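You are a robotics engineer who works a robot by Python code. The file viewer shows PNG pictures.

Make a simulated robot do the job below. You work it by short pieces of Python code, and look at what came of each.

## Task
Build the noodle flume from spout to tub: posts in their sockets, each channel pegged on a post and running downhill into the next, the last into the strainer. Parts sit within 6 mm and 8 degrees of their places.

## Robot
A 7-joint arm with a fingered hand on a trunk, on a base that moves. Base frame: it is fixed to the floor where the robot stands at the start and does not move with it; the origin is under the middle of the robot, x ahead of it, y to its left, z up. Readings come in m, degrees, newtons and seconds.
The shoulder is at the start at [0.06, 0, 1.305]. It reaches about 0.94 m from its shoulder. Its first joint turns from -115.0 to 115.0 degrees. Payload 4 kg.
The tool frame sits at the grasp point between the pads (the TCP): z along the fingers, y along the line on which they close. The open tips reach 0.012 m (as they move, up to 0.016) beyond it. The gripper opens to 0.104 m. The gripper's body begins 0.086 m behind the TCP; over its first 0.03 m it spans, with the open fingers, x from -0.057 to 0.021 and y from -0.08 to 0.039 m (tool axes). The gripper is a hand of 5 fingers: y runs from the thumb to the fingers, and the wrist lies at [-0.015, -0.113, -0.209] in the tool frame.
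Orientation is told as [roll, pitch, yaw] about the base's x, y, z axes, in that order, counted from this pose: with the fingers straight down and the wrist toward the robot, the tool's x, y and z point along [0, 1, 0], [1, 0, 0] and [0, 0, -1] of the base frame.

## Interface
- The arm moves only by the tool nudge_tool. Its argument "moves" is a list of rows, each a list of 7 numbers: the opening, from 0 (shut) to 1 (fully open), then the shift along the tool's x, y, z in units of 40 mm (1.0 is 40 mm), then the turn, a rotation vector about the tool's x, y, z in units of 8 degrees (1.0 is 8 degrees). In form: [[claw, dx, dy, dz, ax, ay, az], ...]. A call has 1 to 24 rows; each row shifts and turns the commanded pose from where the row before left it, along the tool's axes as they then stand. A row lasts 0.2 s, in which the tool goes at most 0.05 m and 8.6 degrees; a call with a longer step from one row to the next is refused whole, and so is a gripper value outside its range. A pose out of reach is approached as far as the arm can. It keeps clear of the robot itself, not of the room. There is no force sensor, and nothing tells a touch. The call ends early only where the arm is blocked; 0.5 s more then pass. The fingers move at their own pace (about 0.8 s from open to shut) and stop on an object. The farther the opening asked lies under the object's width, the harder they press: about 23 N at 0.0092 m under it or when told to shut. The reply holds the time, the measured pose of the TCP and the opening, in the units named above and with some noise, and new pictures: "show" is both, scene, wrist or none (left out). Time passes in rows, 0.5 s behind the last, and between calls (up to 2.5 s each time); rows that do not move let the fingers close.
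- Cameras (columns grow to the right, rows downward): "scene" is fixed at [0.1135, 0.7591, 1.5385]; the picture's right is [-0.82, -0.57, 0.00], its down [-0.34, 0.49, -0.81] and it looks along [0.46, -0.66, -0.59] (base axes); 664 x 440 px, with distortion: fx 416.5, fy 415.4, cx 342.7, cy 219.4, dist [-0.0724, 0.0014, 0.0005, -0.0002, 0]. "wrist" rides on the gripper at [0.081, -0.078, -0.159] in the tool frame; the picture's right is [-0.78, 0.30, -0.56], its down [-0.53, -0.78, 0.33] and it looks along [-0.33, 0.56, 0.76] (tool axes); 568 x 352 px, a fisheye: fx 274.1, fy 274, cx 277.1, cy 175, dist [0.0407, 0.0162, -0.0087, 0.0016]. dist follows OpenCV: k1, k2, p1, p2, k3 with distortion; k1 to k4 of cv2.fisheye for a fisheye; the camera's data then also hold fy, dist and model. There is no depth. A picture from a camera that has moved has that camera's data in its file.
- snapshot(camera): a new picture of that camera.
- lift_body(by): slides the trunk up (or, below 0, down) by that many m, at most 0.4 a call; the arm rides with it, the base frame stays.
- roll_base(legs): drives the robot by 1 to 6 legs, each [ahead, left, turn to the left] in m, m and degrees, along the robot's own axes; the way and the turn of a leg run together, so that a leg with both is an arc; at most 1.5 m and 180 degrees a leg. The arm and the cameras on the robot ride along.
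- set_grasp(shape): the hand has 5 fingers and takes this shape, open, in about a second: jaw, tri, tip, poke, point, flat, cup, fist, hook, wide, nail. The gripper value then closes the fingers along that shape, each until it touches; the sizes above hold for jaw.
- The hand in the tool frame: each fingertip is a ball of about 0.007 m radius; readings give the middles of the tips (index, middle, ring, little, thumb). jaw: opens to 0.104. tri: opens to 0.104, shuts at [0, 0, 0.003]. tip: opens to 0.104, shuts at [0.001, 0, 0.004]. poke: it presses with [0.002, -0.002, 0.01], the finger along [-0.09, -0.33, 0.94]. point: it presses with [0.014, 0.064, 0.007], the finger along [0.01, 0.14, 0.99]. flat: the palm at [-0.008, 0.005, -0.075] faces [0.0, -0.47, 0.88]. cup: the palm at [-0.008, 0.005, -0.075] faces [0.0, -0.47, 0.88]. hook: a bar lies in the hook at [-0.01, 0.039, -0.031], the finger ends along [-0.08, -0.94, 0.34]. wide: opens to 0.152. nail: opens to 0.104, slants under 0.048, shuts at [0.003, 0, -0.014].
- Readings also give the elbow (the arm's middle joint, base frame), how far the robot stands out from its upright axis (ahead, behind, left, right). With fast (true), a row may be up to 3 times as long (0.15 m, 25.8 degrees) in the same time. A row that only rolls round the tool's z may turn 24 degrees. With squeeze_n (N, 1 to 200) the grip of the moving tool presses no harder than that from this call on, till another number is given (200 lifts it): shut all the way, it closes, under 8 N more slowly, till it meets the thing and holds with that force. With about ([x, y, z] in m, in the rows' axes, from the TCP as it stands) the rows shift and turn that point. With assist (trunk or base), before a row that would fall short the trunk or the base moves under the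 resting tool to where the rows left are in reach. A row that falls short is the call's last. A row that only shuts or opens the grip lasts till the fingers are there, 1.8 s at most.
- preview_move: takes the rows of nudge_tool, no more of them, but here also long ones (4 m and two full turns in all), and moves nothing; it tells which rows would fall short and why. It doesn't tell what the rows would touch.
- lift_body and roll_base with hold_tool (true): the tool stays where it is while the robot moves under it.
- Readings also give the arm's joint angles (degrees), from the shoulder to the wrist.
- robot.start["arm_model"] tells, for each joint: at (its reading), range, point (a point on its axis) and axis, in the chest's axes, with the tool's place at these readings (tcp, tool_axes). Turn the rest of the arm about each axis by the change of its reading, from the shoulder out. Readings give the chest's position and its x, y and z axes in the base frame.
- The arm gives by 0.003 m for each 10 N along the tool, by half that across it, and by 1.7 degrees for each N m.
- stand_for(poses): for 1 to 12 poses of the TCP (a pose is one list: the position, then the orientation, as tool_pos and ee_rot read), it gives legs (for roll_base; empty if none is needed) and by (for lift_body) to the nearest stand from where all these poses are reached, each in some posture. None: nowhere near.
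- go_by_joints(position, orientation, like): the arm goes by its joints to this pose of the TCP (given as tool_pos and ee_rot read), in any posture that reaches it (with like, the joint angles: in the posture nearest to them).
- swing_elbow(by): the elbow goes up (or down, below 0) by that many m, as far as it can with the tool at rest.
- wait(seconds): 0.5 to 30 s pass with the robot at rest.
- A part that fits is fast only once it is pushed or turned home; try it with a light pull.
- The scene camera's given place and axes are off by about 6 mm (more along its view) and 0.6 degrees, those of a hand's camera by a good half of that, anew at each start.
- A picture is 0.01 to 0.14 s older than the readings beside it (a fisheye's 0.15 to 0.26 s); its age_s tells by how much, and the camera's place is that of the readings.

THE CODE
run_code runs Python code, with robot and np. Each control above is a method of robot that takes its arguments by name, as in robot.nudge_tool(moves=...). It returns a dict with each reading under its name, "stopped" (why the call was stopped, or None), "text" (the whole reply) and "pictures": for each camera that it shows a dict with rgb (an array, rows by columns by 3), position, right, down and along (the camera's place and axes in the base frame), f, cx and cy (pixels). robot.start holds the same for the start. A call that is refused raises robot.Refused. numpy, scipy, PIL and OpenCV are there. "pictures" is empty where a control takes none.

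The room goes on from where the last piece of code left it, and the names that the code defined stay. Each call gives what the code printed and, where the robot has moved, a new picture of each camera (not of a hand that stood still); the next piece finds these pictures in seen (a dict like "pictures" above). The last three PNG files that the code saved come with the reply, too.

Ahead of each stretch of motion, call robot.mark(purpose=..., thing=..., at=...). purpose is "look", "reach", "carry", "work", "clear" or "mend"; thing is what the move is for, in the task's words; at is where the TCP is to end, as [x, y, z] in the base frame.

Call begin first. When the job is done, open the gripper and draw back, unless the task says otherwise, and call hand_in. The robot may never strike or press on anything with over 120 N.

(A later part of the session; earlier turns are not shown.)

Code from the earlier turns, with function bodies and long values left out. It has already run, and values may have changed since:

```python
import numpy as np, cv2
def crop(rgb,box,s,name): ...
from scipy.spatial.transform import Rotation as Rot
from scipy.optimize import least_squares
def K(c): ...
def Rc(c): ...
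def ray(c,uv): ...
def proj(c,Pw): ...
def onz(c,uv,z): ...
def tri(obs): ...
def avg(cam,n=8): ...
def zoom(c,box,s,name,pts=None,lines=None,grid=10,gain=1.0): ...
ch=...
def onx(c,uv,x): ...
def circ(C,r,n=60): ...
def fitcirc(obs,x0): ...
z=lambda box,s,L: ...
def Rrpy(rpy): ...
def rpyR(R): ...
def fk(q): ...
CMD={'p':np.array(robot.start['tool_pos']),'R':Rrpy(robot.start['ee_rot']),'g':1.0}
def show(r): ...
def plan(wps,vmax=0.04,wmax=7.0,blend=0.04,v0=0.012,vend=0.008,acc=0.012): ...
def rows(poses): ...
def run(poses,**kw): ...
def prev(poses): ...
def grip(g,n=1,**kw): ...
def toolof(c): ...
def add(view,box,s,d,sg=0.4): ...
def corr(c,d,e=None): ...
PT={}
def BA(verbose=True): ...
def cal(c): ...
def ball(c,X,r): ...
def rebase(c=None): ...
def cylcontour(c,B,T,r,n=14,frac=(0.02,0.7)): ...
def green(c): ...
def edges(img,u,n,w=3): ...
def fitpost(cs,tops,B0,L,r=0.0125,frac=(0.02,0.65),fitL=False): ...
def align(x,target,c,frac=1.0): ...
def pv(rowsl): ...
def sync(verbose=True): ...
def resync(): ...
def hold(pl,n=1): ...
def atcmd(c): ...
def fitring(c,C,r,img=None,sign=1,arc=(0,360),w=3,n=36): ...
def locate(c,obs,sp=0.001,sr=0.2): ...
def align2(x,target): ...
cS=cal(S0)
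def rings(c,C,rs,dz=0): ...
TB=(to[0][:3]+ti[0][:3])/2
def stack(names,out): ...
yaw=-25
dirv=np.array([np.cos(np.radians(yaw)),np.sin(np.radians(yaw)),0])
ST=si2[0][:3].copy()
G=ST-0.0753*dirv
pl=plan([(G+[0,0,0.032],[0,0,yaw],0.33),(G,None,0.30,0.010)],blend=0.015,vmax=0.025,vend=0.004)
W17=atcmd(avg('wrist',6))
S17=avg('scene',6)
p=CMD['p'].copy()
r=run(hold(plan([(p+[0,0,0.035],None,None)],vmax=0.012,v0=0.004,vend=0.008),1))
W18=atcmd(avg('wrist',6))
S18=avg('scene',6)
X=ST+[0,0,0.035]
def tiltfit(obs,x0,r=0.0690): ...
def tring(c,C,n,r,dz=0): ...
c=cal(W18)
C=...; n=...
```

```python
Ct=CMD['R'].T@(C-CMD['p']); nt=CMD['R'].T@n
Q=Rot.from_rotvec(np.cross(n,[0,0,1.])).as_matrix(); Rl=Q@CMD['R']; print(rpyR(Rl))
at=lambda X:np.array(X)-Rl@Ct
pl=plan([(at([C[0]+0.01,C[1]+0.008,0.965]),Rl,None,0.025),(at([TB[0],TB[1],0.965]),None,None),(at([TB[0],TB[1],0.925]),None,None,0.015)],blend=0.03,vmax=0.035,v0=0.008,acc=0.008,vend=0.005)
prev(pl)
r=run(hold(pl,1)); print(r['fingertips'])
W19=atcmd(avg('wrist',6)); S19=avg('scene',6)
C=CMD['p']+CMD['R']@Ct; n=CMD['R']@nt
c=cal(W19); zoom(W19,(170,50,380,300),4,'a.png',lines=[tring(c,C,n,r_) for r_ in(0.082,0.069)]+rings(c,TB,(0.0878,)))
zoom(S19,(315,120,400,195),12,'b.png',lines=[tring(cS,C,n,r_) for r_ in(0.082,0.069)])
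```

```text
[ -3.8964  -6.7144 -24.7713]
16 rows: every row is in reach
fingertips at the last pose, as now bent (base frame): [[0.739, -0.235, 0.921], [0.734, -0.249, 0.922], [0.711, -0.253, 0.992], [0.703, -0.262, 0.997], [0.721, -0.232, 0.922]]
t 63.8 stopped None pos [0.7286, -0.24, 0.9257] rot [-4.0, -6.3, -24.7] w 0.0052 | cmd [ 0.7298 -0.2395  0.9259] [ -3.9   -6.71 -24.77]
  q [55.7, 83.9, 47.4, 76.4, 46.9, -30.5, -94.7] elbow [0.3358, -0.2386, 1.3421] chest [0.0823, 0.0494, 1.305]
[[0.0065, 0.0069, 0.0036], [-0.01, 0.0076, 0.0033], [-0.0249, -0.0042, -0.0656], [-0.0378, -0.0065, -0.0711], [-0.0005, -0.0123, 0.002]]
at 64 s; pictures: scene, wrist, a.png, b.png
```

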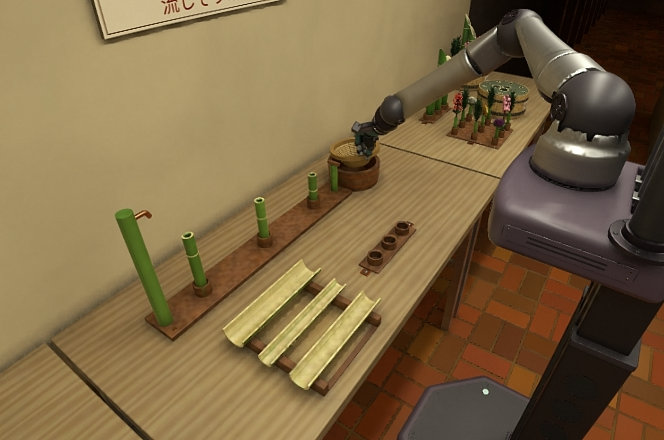

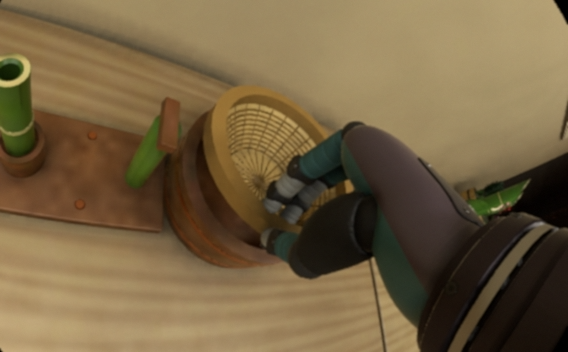

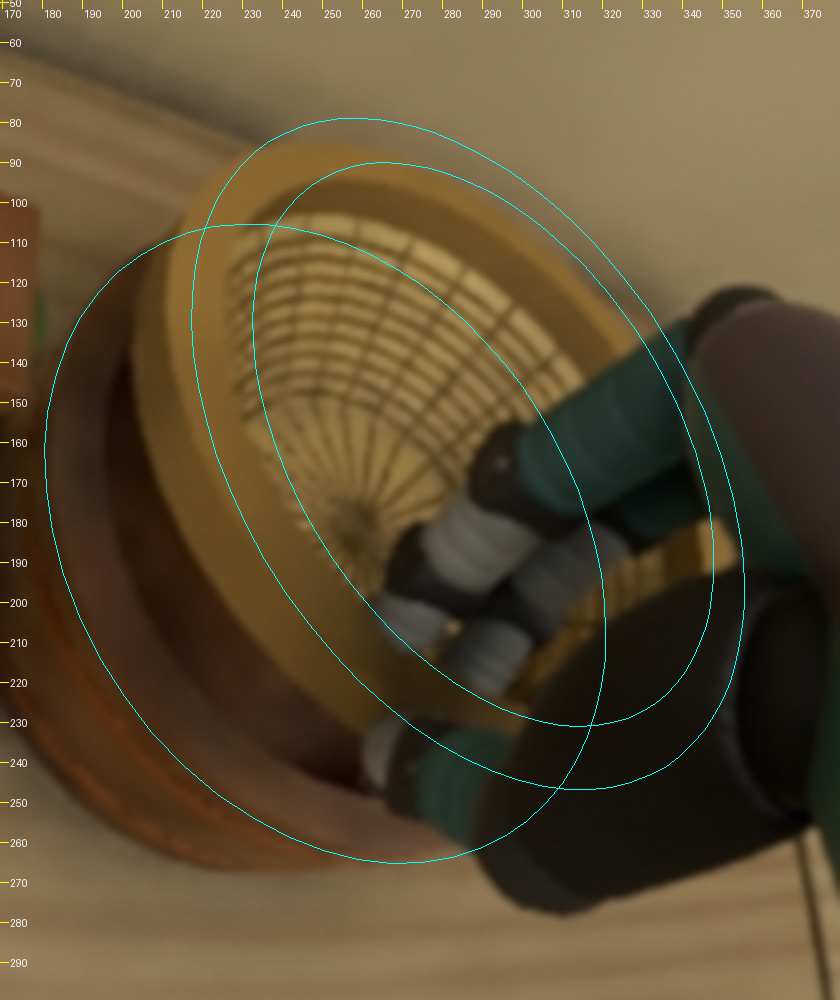

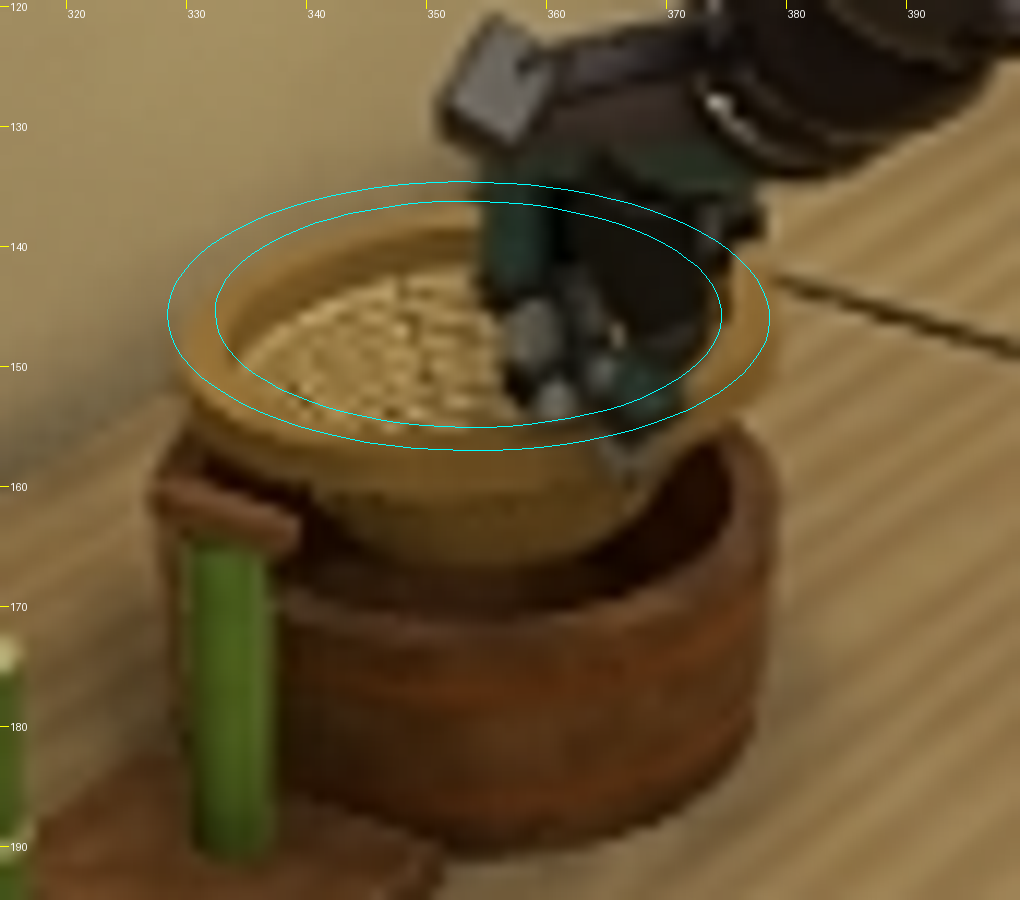

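```python
c=cal(W19)
C,n=tiltfit([(c,z((170,50),4,[(255,215),(340,180),(430,200),(520,260),(605,350),(222,300),(240,440),(300,555),(697,540)]),0.069),
             (cS,z((315,120),12,[(220,330),(260,280),(360,243),(460,228),(270,400),(400,432),(480,433)]),0.069),
             (c,z((170,50),4,[(167,280),(180,400),(250,560),(330,660),(205,190),(310,142),(450,180),(570,275),(732,545)]),0.082)],np.r_[C+[0,0,-0.005],0.08,0.0])
print(C-TB)
zoom(W19,(170,50,380,300),4,'a.png',lines=[tring(c,C,n,r_) for r_ in(0.082,0.069)]+rings(c,TB,(0.0733,)))
zoom(S19,(315,120,400,195),12,'b.png',lines=[tring(cS,C,n,r_) for r_ in(0.082,0.069)]+rings(cS,TB,(0.0733,0.0878)))
zoom(W19,(0,50,200,240),5,'c.png',gain=1.4,pts=proj(c,[PT['nail3'],PT['boardc'],[PT['sock3'][0],PT['sock3'][1],0.925]]))
```

```text
C [ 0.7915 -0.2718  0.9224] normal tilt [ 5.5121 -0.443 ] res [ 1.2  0.9  0.5 -0.7 -1.   0.6  1.8  2.2 -0.2 -0.3  0.5  0.3  0.3 -0.6 -0.   0.2 -0.9 -1.6 -0.9 -0.7 -1.  -0.1  0.3 -0.4  1.4]
[-0.0023  0.005   0.0523]
at 64 s; pictures: a.png, b.png, c.png
```

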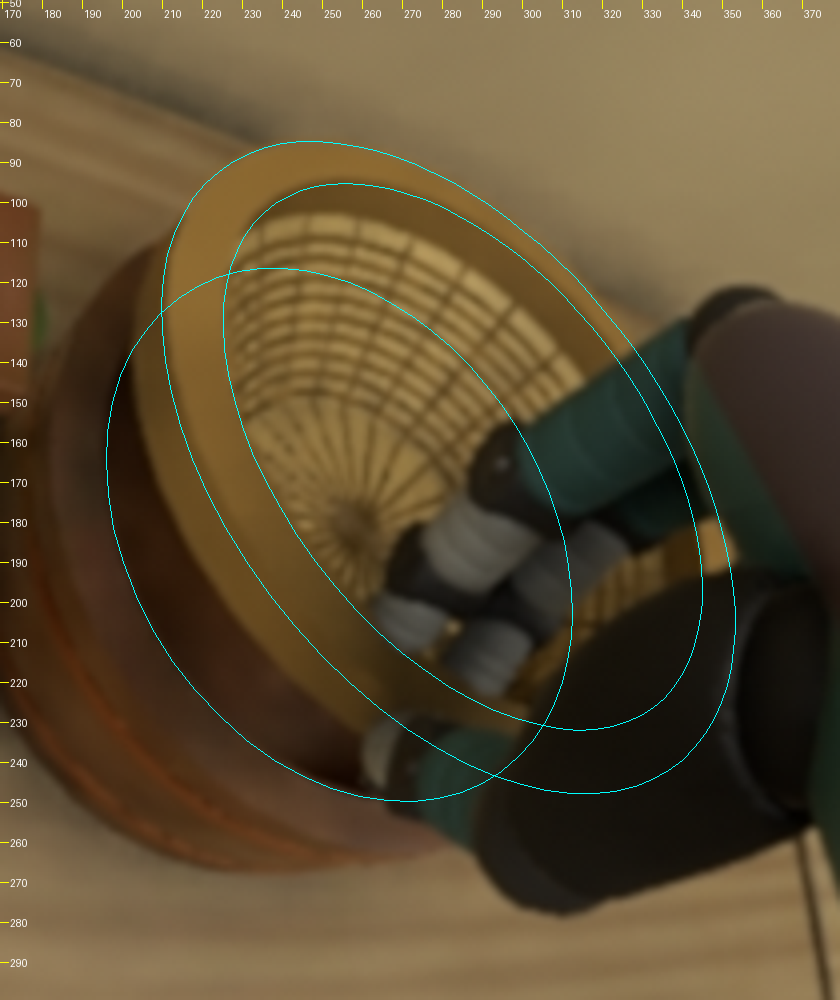

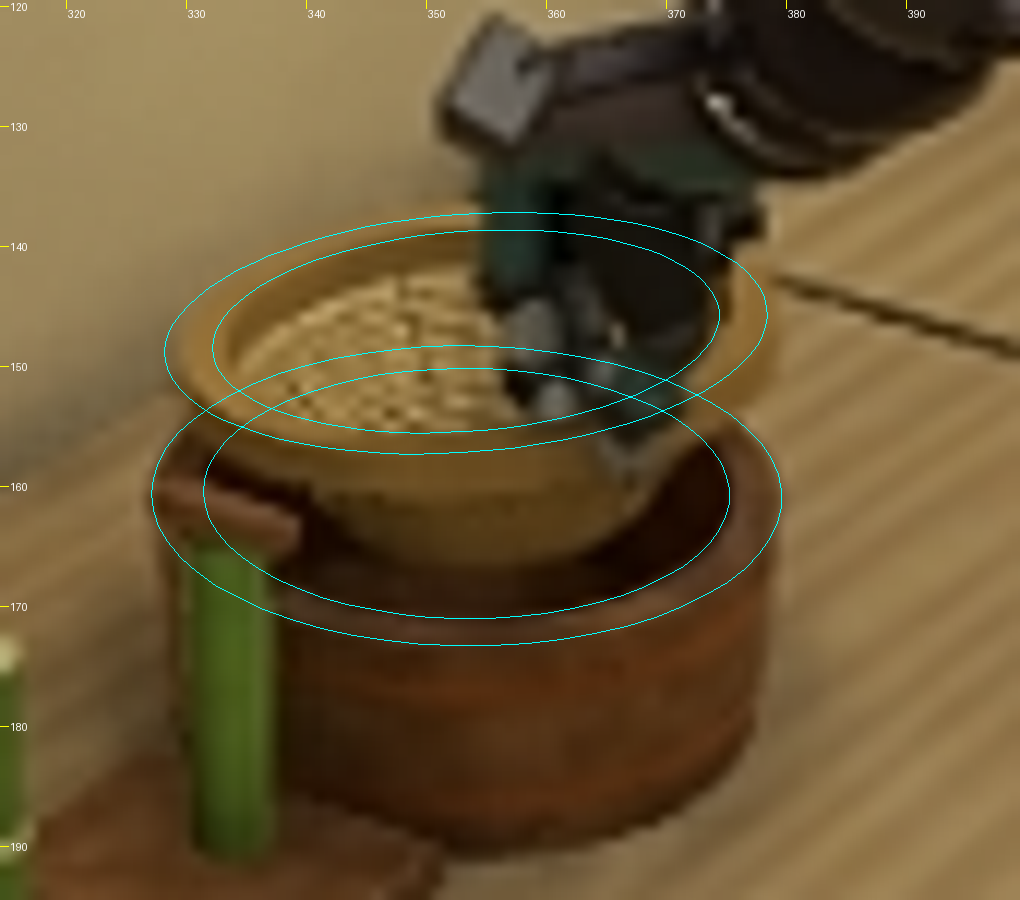

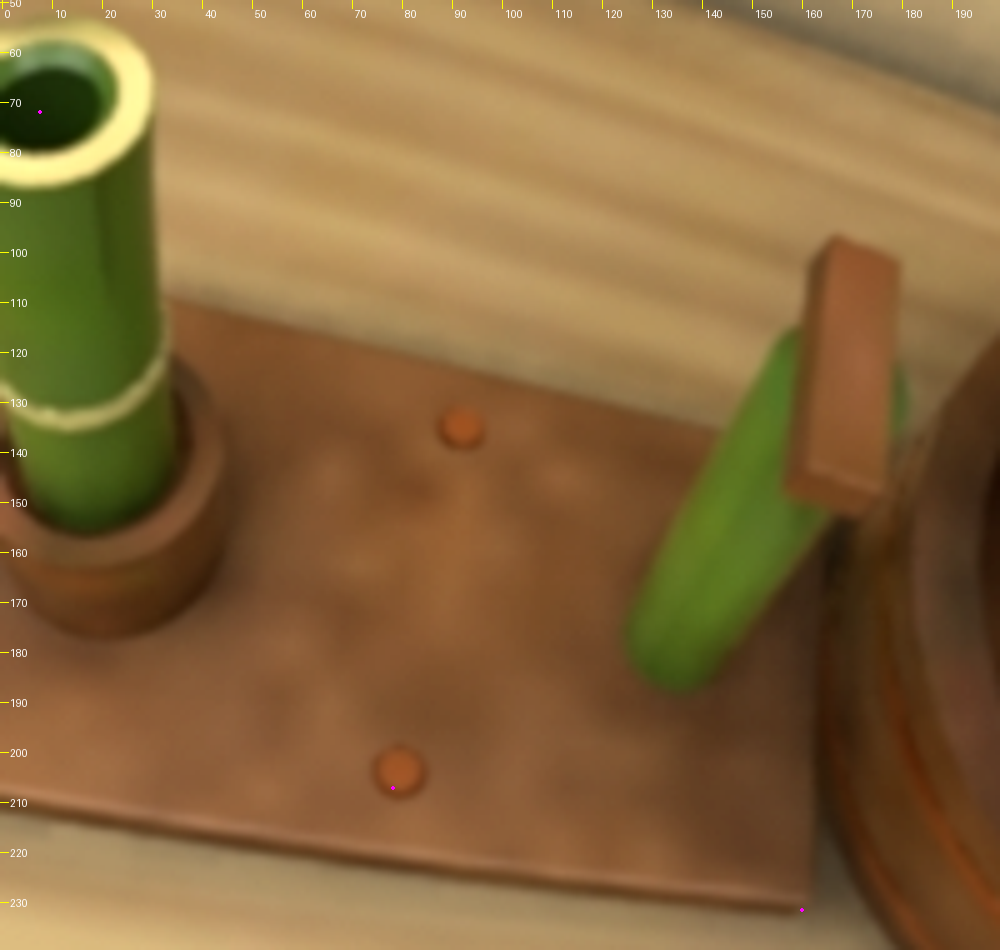

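```python
c19=locate(cal(W19),[(PT['nail3'],np.array([399/5-.5,50+771/5-.5]),0.5),(PT['boardc'],np.array([803/5-.5,50+903/5-.5]),1.0)],sp=0.0015,sr=0.3)
C,n=tiltfit([(c19,z((170,50),4,[(255,215),(340,180),(430,200),(520,260),(605,350),(222,300),(240,440),(300,555),(697,540)]),0.0685),
             (cS,z((315,120),12,[(220,330),(260,280),(360,243),(460,228),(270,400),(400,432),(480,433)]),0.0685),
             (c19,z((170,50),4,[(167,280),(180,400),(250,560),(330,660),(205,190),(310,142),(450,180),(570,275),(732,545)]),0.0812)],np.r_[C,0.08,0.0])
print(C-TB)
Ct=CMD['R'].T@(C-CMD['p'])
Q=Rot.from_rotvec(np.cross(n,[0,0,1.])).as_matrix(); Rl=Q@CMD['R']; print(rpyR(Rl))
at=lambda X:np.array(X)-Rl@Ct
print(at([TB[0],TB[1],0.885]))
pl=plan([(at([TB[0],TB[1],0.905]),Rl,None,0.012),(at([TB[0],TB[1],0.885]),None,None,0.006)],blend=0.008,vmax=0.012,v0=0.005,vend=0.003)
r=run(hold(pl,1)); print(r['fingertips'])
W20=atcmd(avg('wrist',6)); S20=avg('scene',6)
X=np.array([TB[0],TB[1],0.884])
c=cal(W20); zoom(W20,(170,50,380,300),4,'a.png',gain=1.3,lines=rings(c,X,(0.082,0.069)))
zoom(S20,(315,120,400,195),12,'b.png',gain=1.3,lines=rings(cS,X,(0.082,0.069)))
```

```text
locate [-1.4017  0.2964 -0.3175] [0.0034 0.2657 0.1564] res [-0.3  0.7  0.5 -1. ]
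C [ 0.7884 -0.2695  0.9232] normal tilt [ 5.782  -0.5488] res [ 1.   0.7  0.3 -0.8 -1.1  0.5  1.7  2.1 -0.3  0.3  1.   0.8  0.7 -0.6 -0.2  0.  -0.8 -1.5 -0.9 -0.7 -1.  -0.2  0.2 -0.4  1.4]
[-0.0053  0.0072  0.0532]
[ -1.9409 -12.1615 -25.0924]
[ 0.7352 -0.2467  0.8815]
t 65.4 stopped None pos [0.7358, -0.2463, 0.8835] rot [-1.9, -12.0, -25.1] w 0.0032 | cmd [ 0.7352 -0.2467  0.8815] [ -1.94 -12.16 -25.09]
  q [58.5, 93.5, 50.6, 72.8, 26.7, -30.0, -83.8] elbow [0.3237, -0.2465, 1.2856] chest [0.0819, 0.0493, 1.3059]
[[0.0073, 0.0062, 0.0037], [-0.0082, 0.0064, 0.0029], [-0.0249, -0.0042, -0.0656], [-0.0378, -0.0065, -0.0711], [0.0002, -0.0124, 0.0017]]
at 65 s; pictures: scene, wrist, a.png, b.png
```

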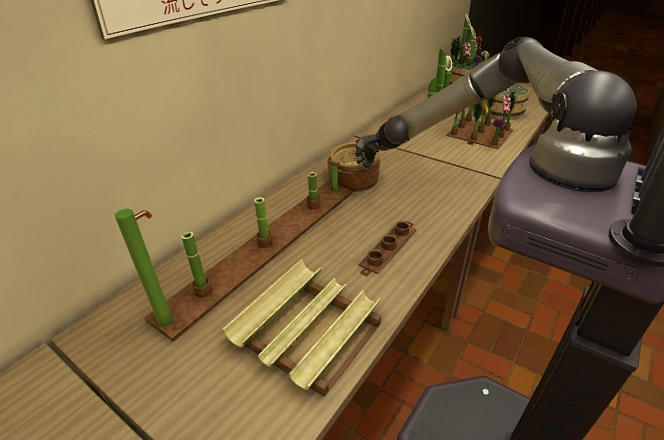

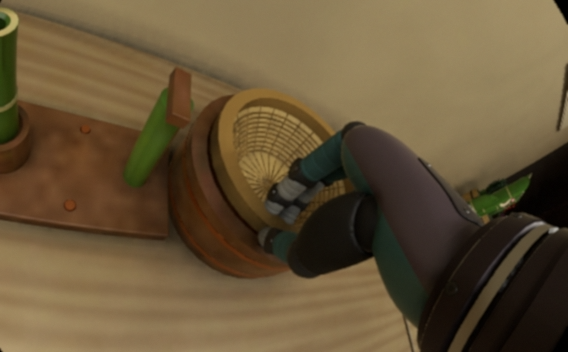

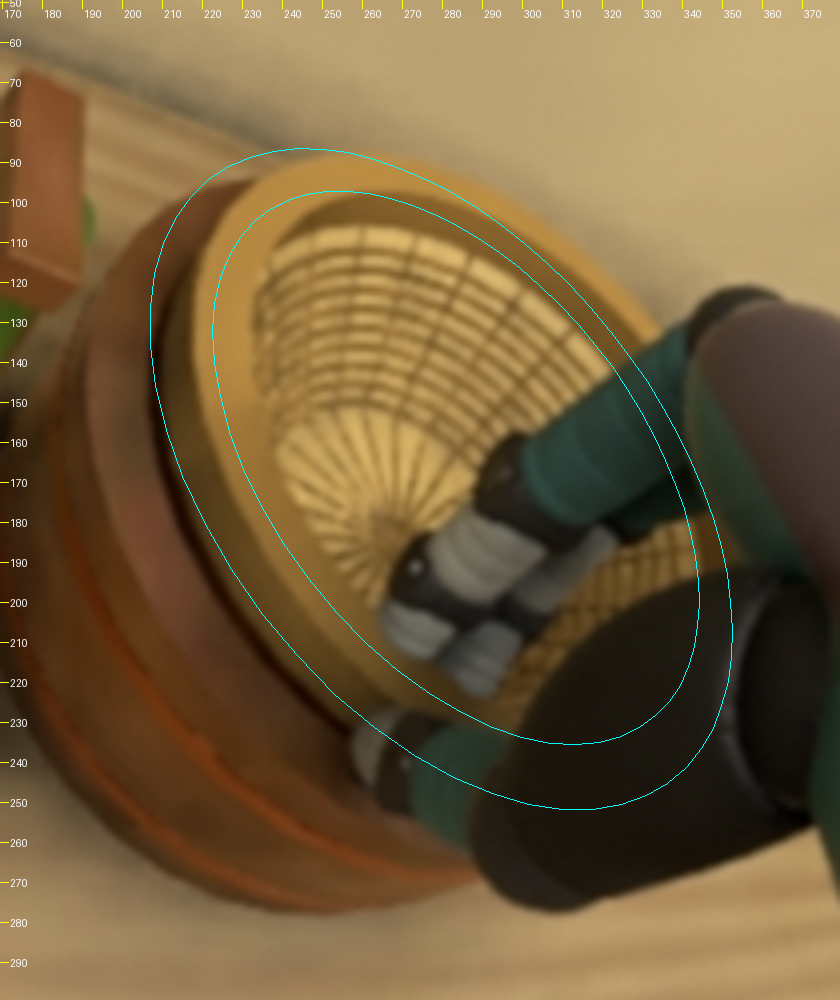

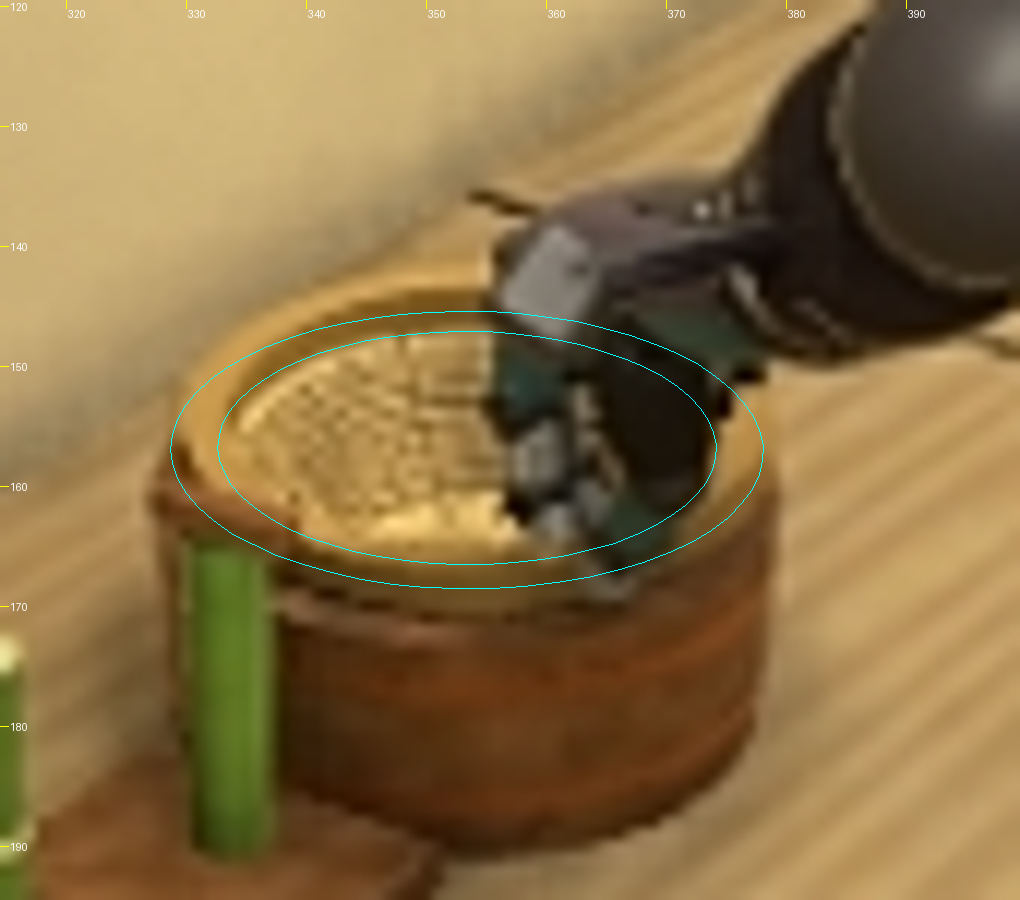

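```python
zoom(W20,(0,50,250,300),4,'c.png',gain=1.4,pts=proj(cal(W20),[PT['nail3'],PT['boardc']]),lines=rings(cal(W20),TB,(0.0878,0.0733)))
c20=cal(W20)
C,n=tiltfit([(c20,z((170,50),4,[(285,225),(370,191),(450,205),(530,255),(620,355),(252,310),(265,440),(320,560)]),0.0685),
             (cS,z((315,120),12,[(222,410),(260,345),(350,302),(460,287),(270,485),(380,535),(480,548)]),0.0685),
             (c20,z((170,50),4,[(193,300),(210,430),(280,580),(350,665),(240,195),(350,153),(480,185),(600,275)]),0.0812)],np.r_[TB+[0,-0.008,0.018],0.0,0.05])
print(C-TB)
zoom(W20,(170,50,380,300),4,'a.png',gain=1.3,lines=[tring(c20,C,n,r_) for r_ in(0.0812,0.0685)])
zoom(S20,(315,120,400,195),12,'b.png',gain=1.3,lines=[tring(cS,C,n,r_) for r_ in(0.0812,0.0685)])
```

```text
C [ 0.8004 -0.2877  0.881 ] normal tilt [-3.2009  1.3544] res [ 0.8 -0.1 -0.1 -1.  -2.  -0.   0.7  1.8  0.3  1.2  1.7  2.  -1.2 -1.2 -1.1  0.2 -0.7 -0.6 -0.7 -0.5 -0.9  0.6  1.6]
[ 0.0067 -0.0109  0.011 ]
at 65 s; pictures: c.png, a.png, b.png
```

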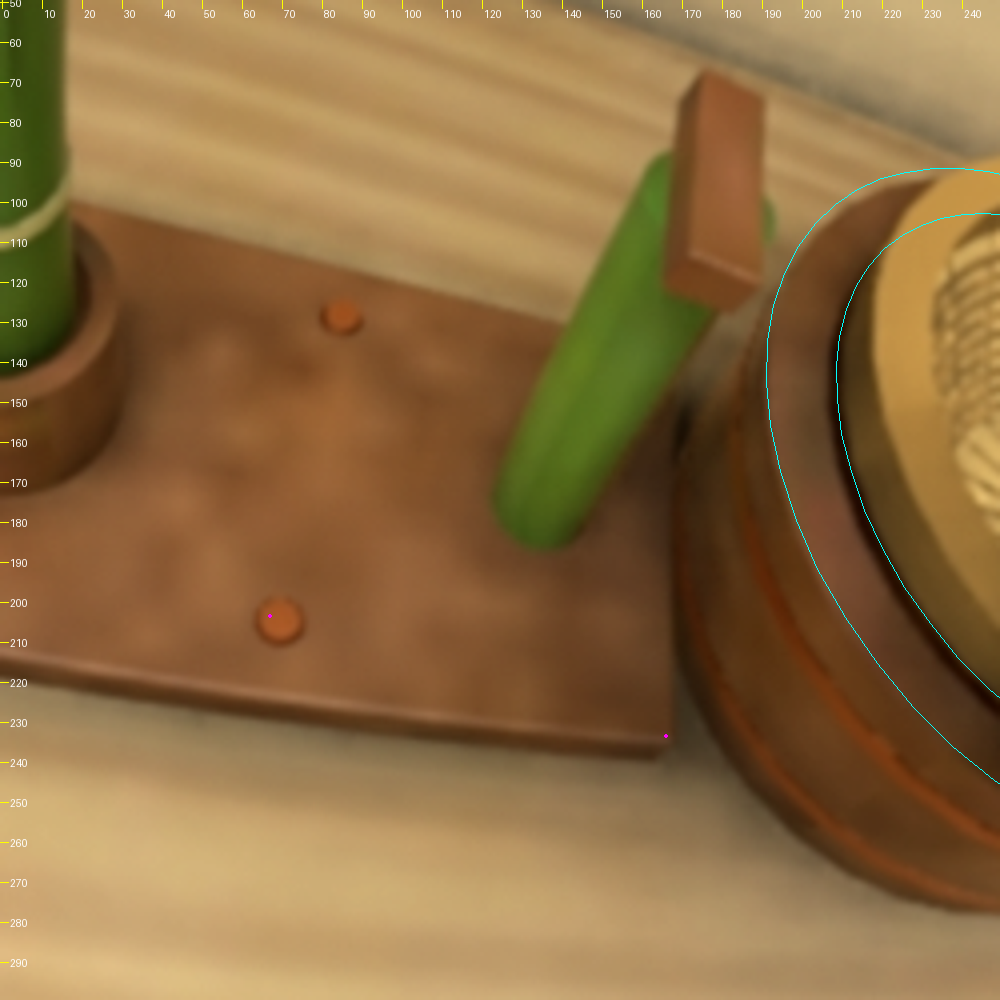

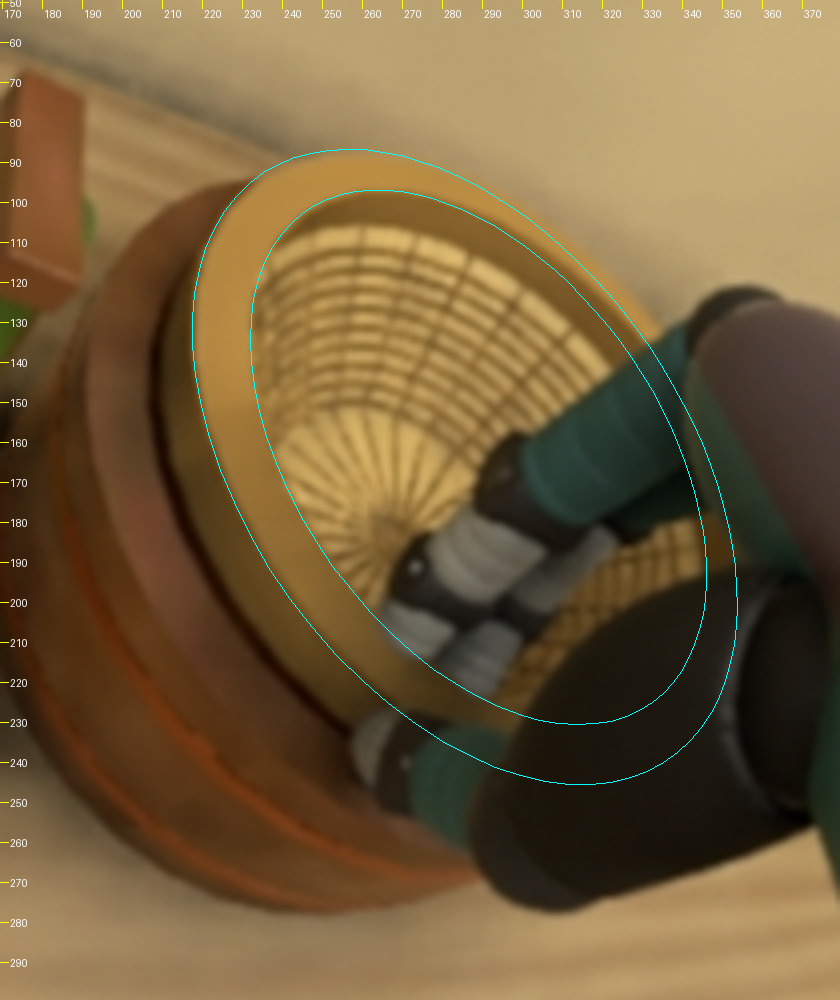

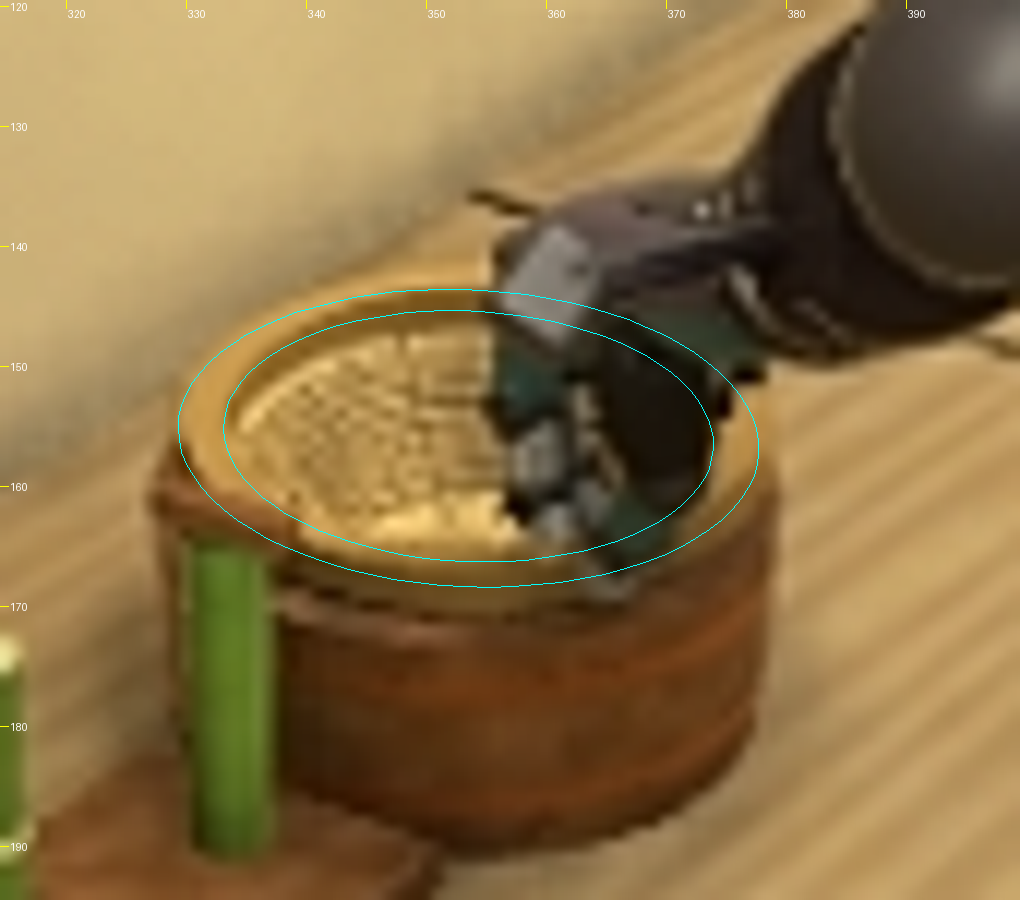

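```python
p=CMD['p'].copy(); d=np.array([-0.005,0.0085,0])
robot.mark(purpose='mend',thing='strainer',at=[float(v) for v in p+d+[0,0,0.003]])
pl=[(p+[0,0,0.005],CMD['R'],0),(p+0.3*d+[0,0,0.009],CMD['R'],0),(p+0.7*d+[0,0,0.009],CMD['R'],0),(p+d+[0,0,0.007],CMD['R'],0),(p+d+[0,0,0.003],CMD['R'],0)]
r=run(hold(pl,2)); print(r['fingertips'])
W21=atcmd(avg('wrist',6)); S21=avg('scene',6)
X=np.array([TB[0],TB[1],0.884])
c=cal(W21); zoom(W21,(170,50,380,300),4,'a.png',gain=1.3,lines=rings(c,X,(0.0812,0.0685))+rings(c,TB,(0.0878,)))
zoom(S21,(315,120,400,195),12,'b.png',gain=1.3,lines=rings(cS,X,(0.0812,0.0685)))
```

```text
t 66.8 stopped None pos [0.7312, -0.2377, 0.884] rot [-1.9, -11.9, -25.1] w 0.0032 | cmd [ 0.7302 -0.2382  0.8845] [ -1.94 -12.16 -25.09]
  q [59.1, 93.4, 51.3, 75.1, 26.0, -31.9, -83.5] elbow [0.3198, -0.2487, 1.2866] chest [0.0819, 0.0489, 1.3041]
[[0.0079, 0.006, 0.004], [-0.0082, 0.0064, 0.0029], [-0.0249, -0.0042, -0.0656], [-0.0378, -0.0065, -0.0711], [0.0002, -0.0124, 0.0017]]
at 67 s; pictures: scene, wrist, a.png, b.png
```

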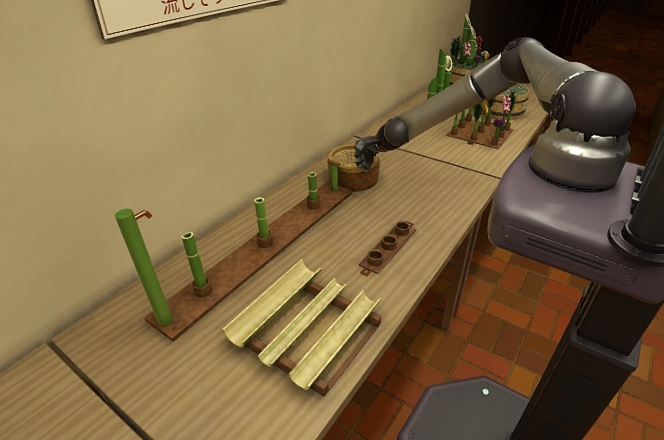

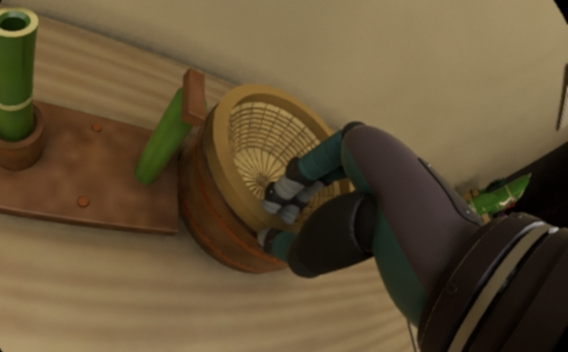

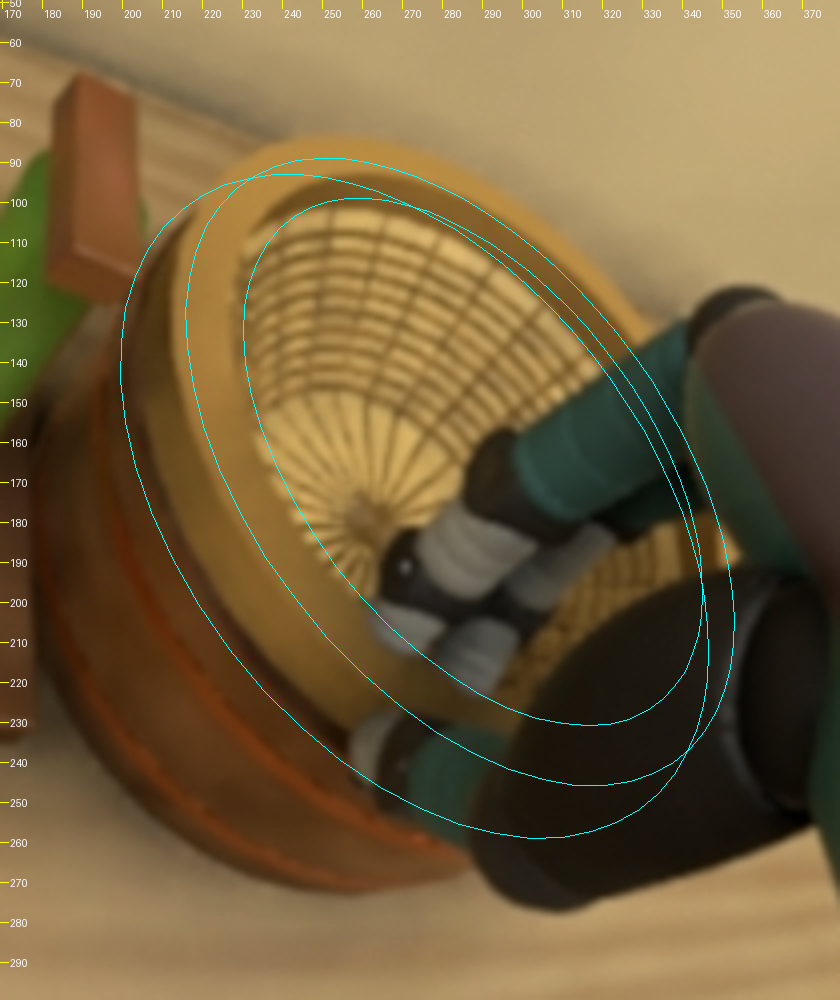

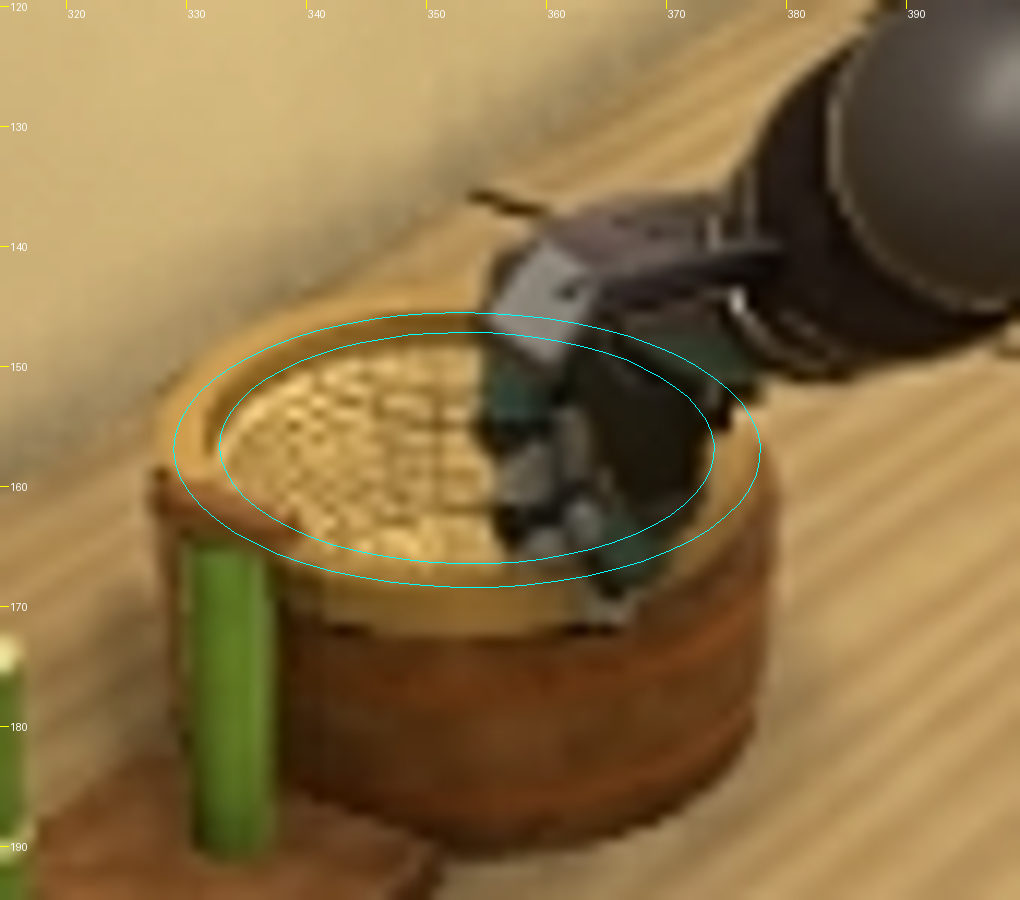

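```python
c21=cal(W21)
C,n=tiltfit([(c21,z((170,50),4,[(262,207),(355,173),(440,190),(530,250),(615,350),(233,300),(250,440),(305,560)]),0.0685),
             (cS,z((315,120),12,[(205,430),(240,365),(340,325),(460,313),(300,535),(380,558),(480,567)]),0.0685),
             (c21,z((170,50),4,[(172,300),(190,430),(265,580),(340,665),(215,185),(330,135),(470,170),(590,262)]),0.0812)],np.r_[TB+[0,0,0.018],0.0,0.0])
print(C-TB)
zoom(W21,(0,0,250,300),4,'c.png',gain=1.4,pts=proj(c21,[PT['nail3'],PT['boardc'],[PT['sock3'][0],PT['sock3'][1],0.925]]))
zoom(W21,(170,50,380,300),4,'a.png',gain=1.6,lines=[tring(c21,C,n,r_) for r_ in(0.0812,0.0685)]+[tring(c21,C,n,0.0812,-0.014)])
zoom(S21,(315,120,400,195),12,'b.png',gain=1.3,lines=[tring(cS,C,n,r_) for r_ in(0.0812,0.0685)])
```

```text
C [ 0.7988 -0.2749  0.8833] normal tilt [-4.4367  0.9176] res [ 1.8 -0.1 -0.2 -0.9 -1.3 -0.6  0.1  2.1 -0.3  0.3  0.2  0.7 -0.6 -0.8 -0.8 -0.1 -0.3 -0.5 -0.8 -0.6 -1.   0.6  1.9]
[0.0051 0.0019 0.0132]
at 67 s; pictures: c.png, a.png, b.png
```

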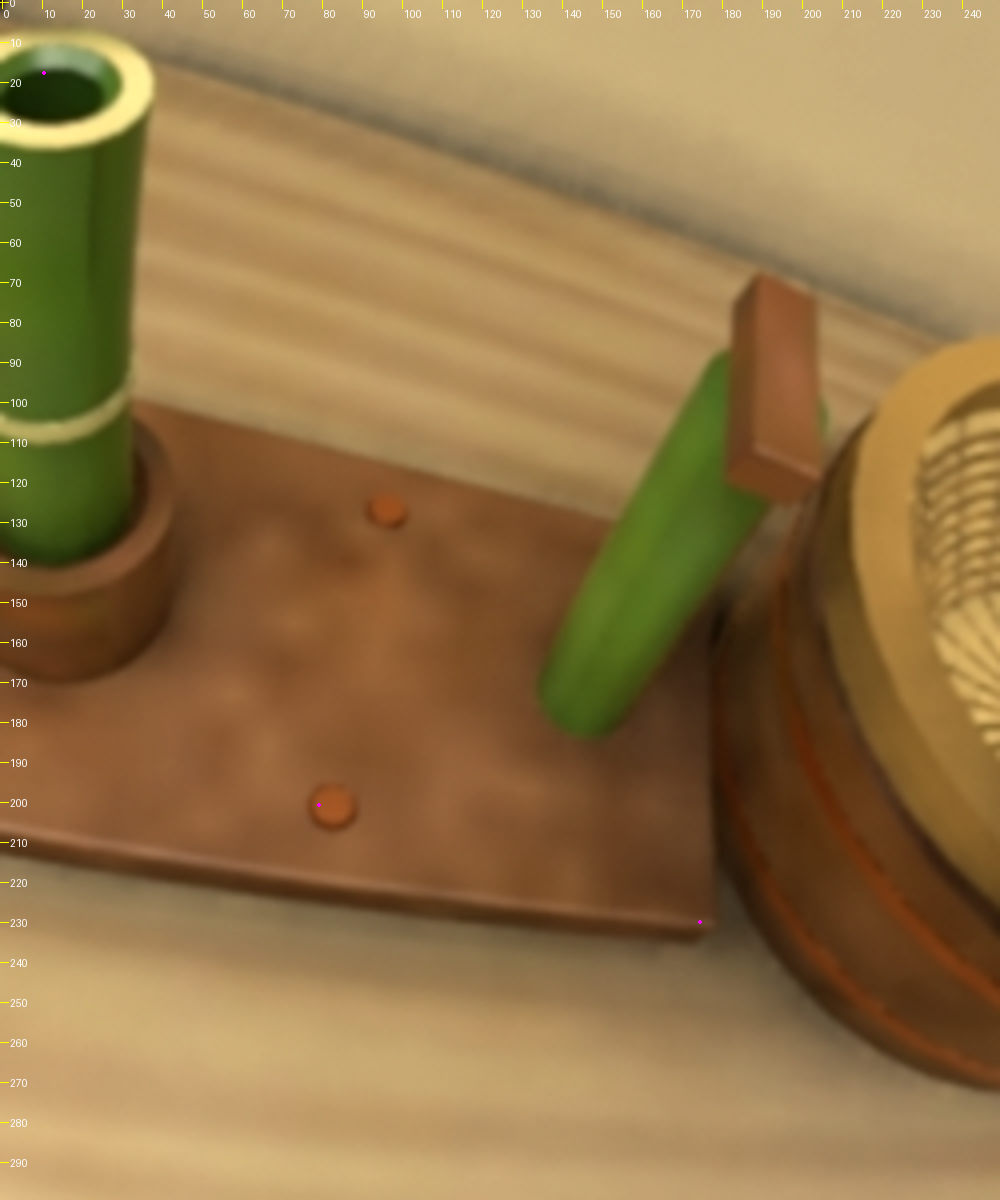

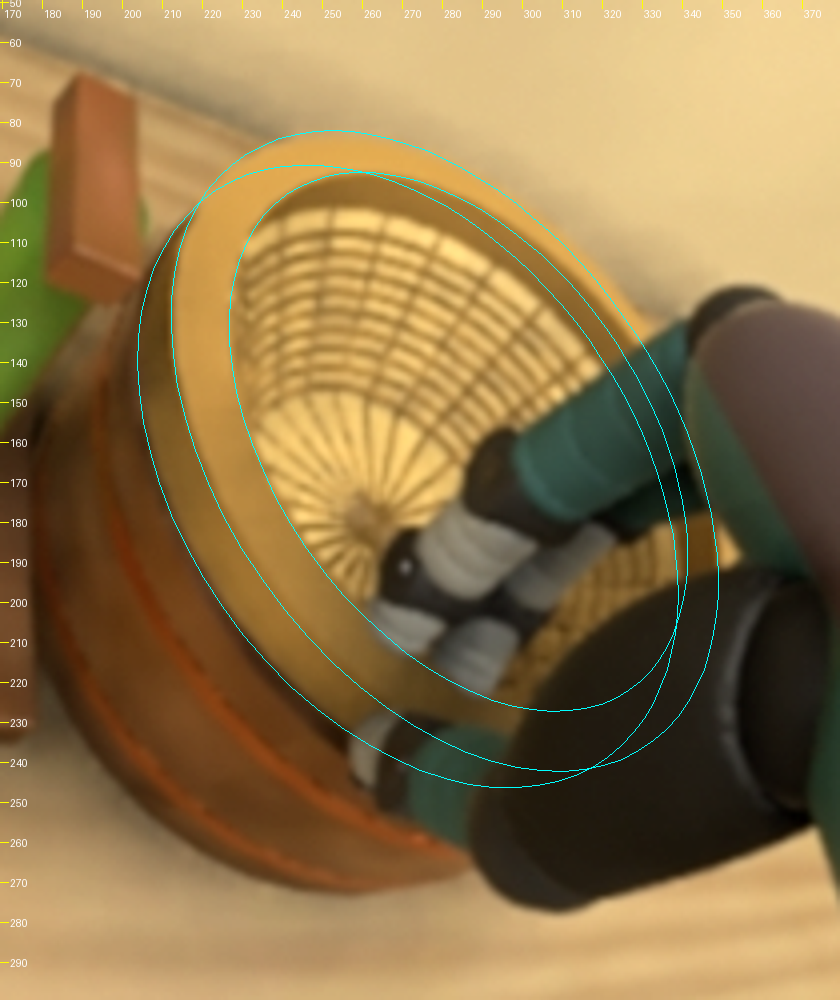

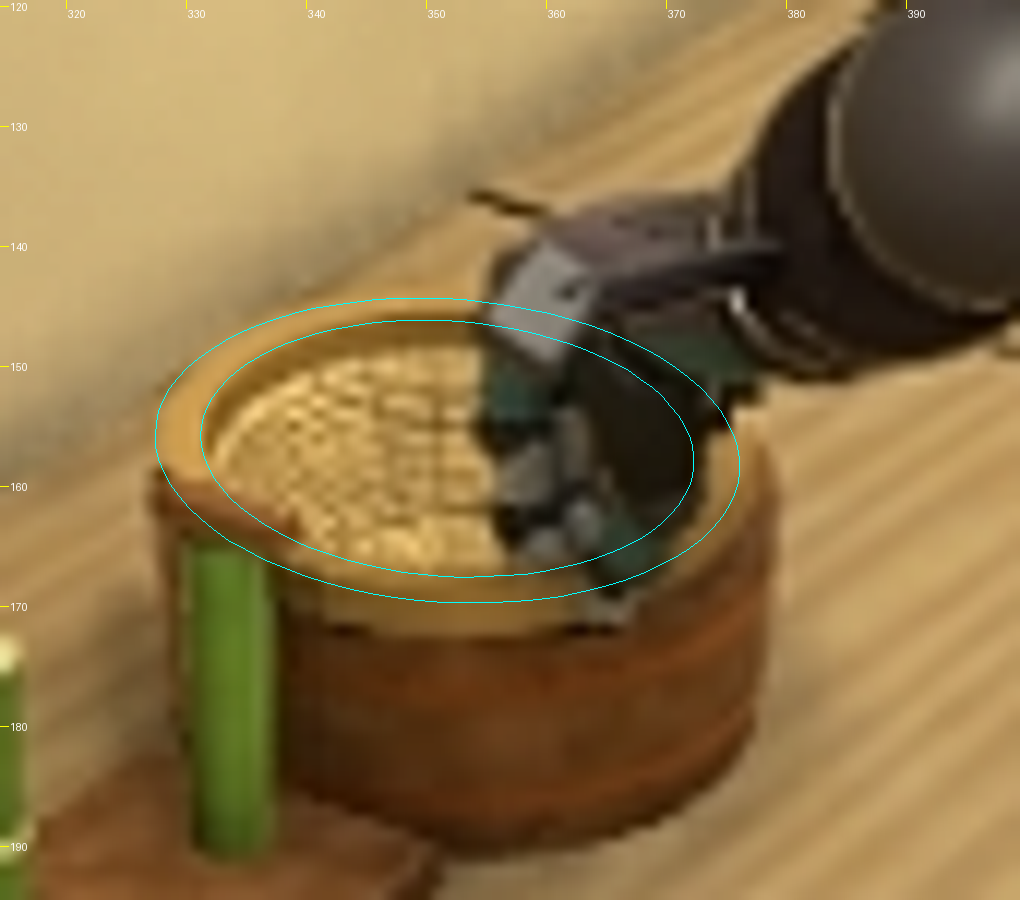

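```python
chz={'W':0.8578,'N':0.8457,'M':0.8505}; CH={}
for k,(L,_) in ch.items():
    X=np.array([onz(cS,u,chz[k]) for u in L]); a=(X[0]+X[1])/2;b=(X[2]+X[3])/2; CH[k]=(a,b)
    print(k,a,b,'len',np.linalg.norm(a-b).round(4),'yaw',np.degrees(np.arctan2(-(b-a)[0],(b-a)[1])).round(2),'w',np.linalg.norm(X[0]-X[1]).round(4),np.linalg.norm(X[2]-X[3]).round(4))
p=CMD['p'].copy(); R=CMD['R'].copy(); d=np.array([-0.004,-0.003,-0.001])
run([(p+d*0.5,R,0),(p+d,R,0),(p+d,R,0),(p+d,R,0.12),(p+d,R,0.22),(p+d+[0,0,0.001],R,0.3),(p+d+[0,0,0.008],R,0.3)])
robot.mark(purpose='clear',thing='strainer',at=[0.72,-0.23,0.96])
a,b=CH['W']; u=(b-a)/np.linalg.norm(b-a); GW=(a+b)/2+0.02*u; print(GW)
pl=plan([([p[0]-0.008,p[1],0.96],None,0.3,0.03),([GW[0]+0.005,GW[1]-0.03,0.96],[0,0,1],0.72),([GW[0],GW[1],0.905],[0,0,1],0.72,0.025)],blend=0.04,vmax=0.045,v0=0.015)
t=robot.preview_move(moves=rows(pl[:24]))['text']; print(len(pl),t)
if 'every row' in t:
    r=run(pl[:3])
    robot.mark(purpose='reach',thing='wide channel',at=[float(GW[0]),float(GW[1]),0.855])
    r=run(hold(pl[3:],2))
    W22=atcmd(avg('wrist',8)); S22=avg('scene',10)
    X=np.array([TB[0],TB[1],0.884])
    zoom(S22,(315,120,400,195),12,'b.png',gain=1.3,lines=rings(cS,X,(0.0812,0.0685)))
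    c=cal(W22)
    def chlines(c,a,b,hw):
        u=(b-a)/np.linalg.norm(b-a); w=np.cross(u,[0,0,1.]); t=np.linspace(0,1,30)[:,None]
        return [proj(c,a+s*hw*w+t*(b-a)) for s in(1,-1)]
    zoom(W22,(0,0,450,352),3,'a.png',grid=20,lines=sum([chlines(c,*CH[k],hw) for k,hw in(('W',0.0285),('N',0.0165),('M',0.0225))],[]))
```

```text
W [0.6043 0.1949 0.8578] [0.5997 0.4531 0.8578] len 0.2582 yaw 1.01 w 0.0566 0.0581
N [0.5195 0.1929 0.8457] [0.5152 0.4515 0.8457] len 0.2586 yaw 0.96 w 0.0321 0.0338
M [0.4348 0.1912 0.8505] [0.43   0.4505 0.8505] len 0.2594 yaw 1.06 w 0.0441 0.0453
t 69.3 stopped None pos [0.727, -0.2404, 0.8908] rot [-1.9, -12.0, -25.1] w 0.0306 | cmd [ 0.7262 -0.2412  0.8915] [ -1.94 -12.16 -25.09]
  q [60.0, 92.2, 51.1, 76.5, 26.1, -31.9, -83.2] elbow [0.3163, -0.2534, 1.2911] chest [0.0818, 0.0489, 1.3041]
[0.6017 0.344  0.8578]
19 every row is in reach
fingertips at the last pose, as now bent (base frame): [[0.624, 0.353, 0.901], [0.625, 0.337, 0.901], [0.595, 0.319, 0.961], [0.594, 0.308, 0.967], [0.578, 0.344, 0.902]]
t 70.4 stopped None pos [0.7198, -0.2241, 0.9567] rot [-2.3, -12.0, -24.5] w 0.0314 | cmd [ 0.7193 -0.2235  0.9562] [ -1.96 -11.91 -24.56]
  q [61.5, 83.8, 52.7, 85.5, 32.9, -35.3, -85.6] elbow [0.3104, -0.2593, 1.345] chest [0.0817, 0.0499, 1.3084]
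t 74.8 stopped None pos [0.6019, 0.348, 0.9061] rot [0.1, 0.2, 0.8] w 0.0753 | cmd [0.6017 0.344  0.905 ] [0. 0. 1.]
  q [6.2, 95.4, 63.9, 92.8, 42.7, -68.9, -74.8] elbow [0.4882, 0.0132, 1.2692] chest [0.083, 0.0514, 1.3025]
at 75 s; pictures: scene, wrist, b.png, a.png
```

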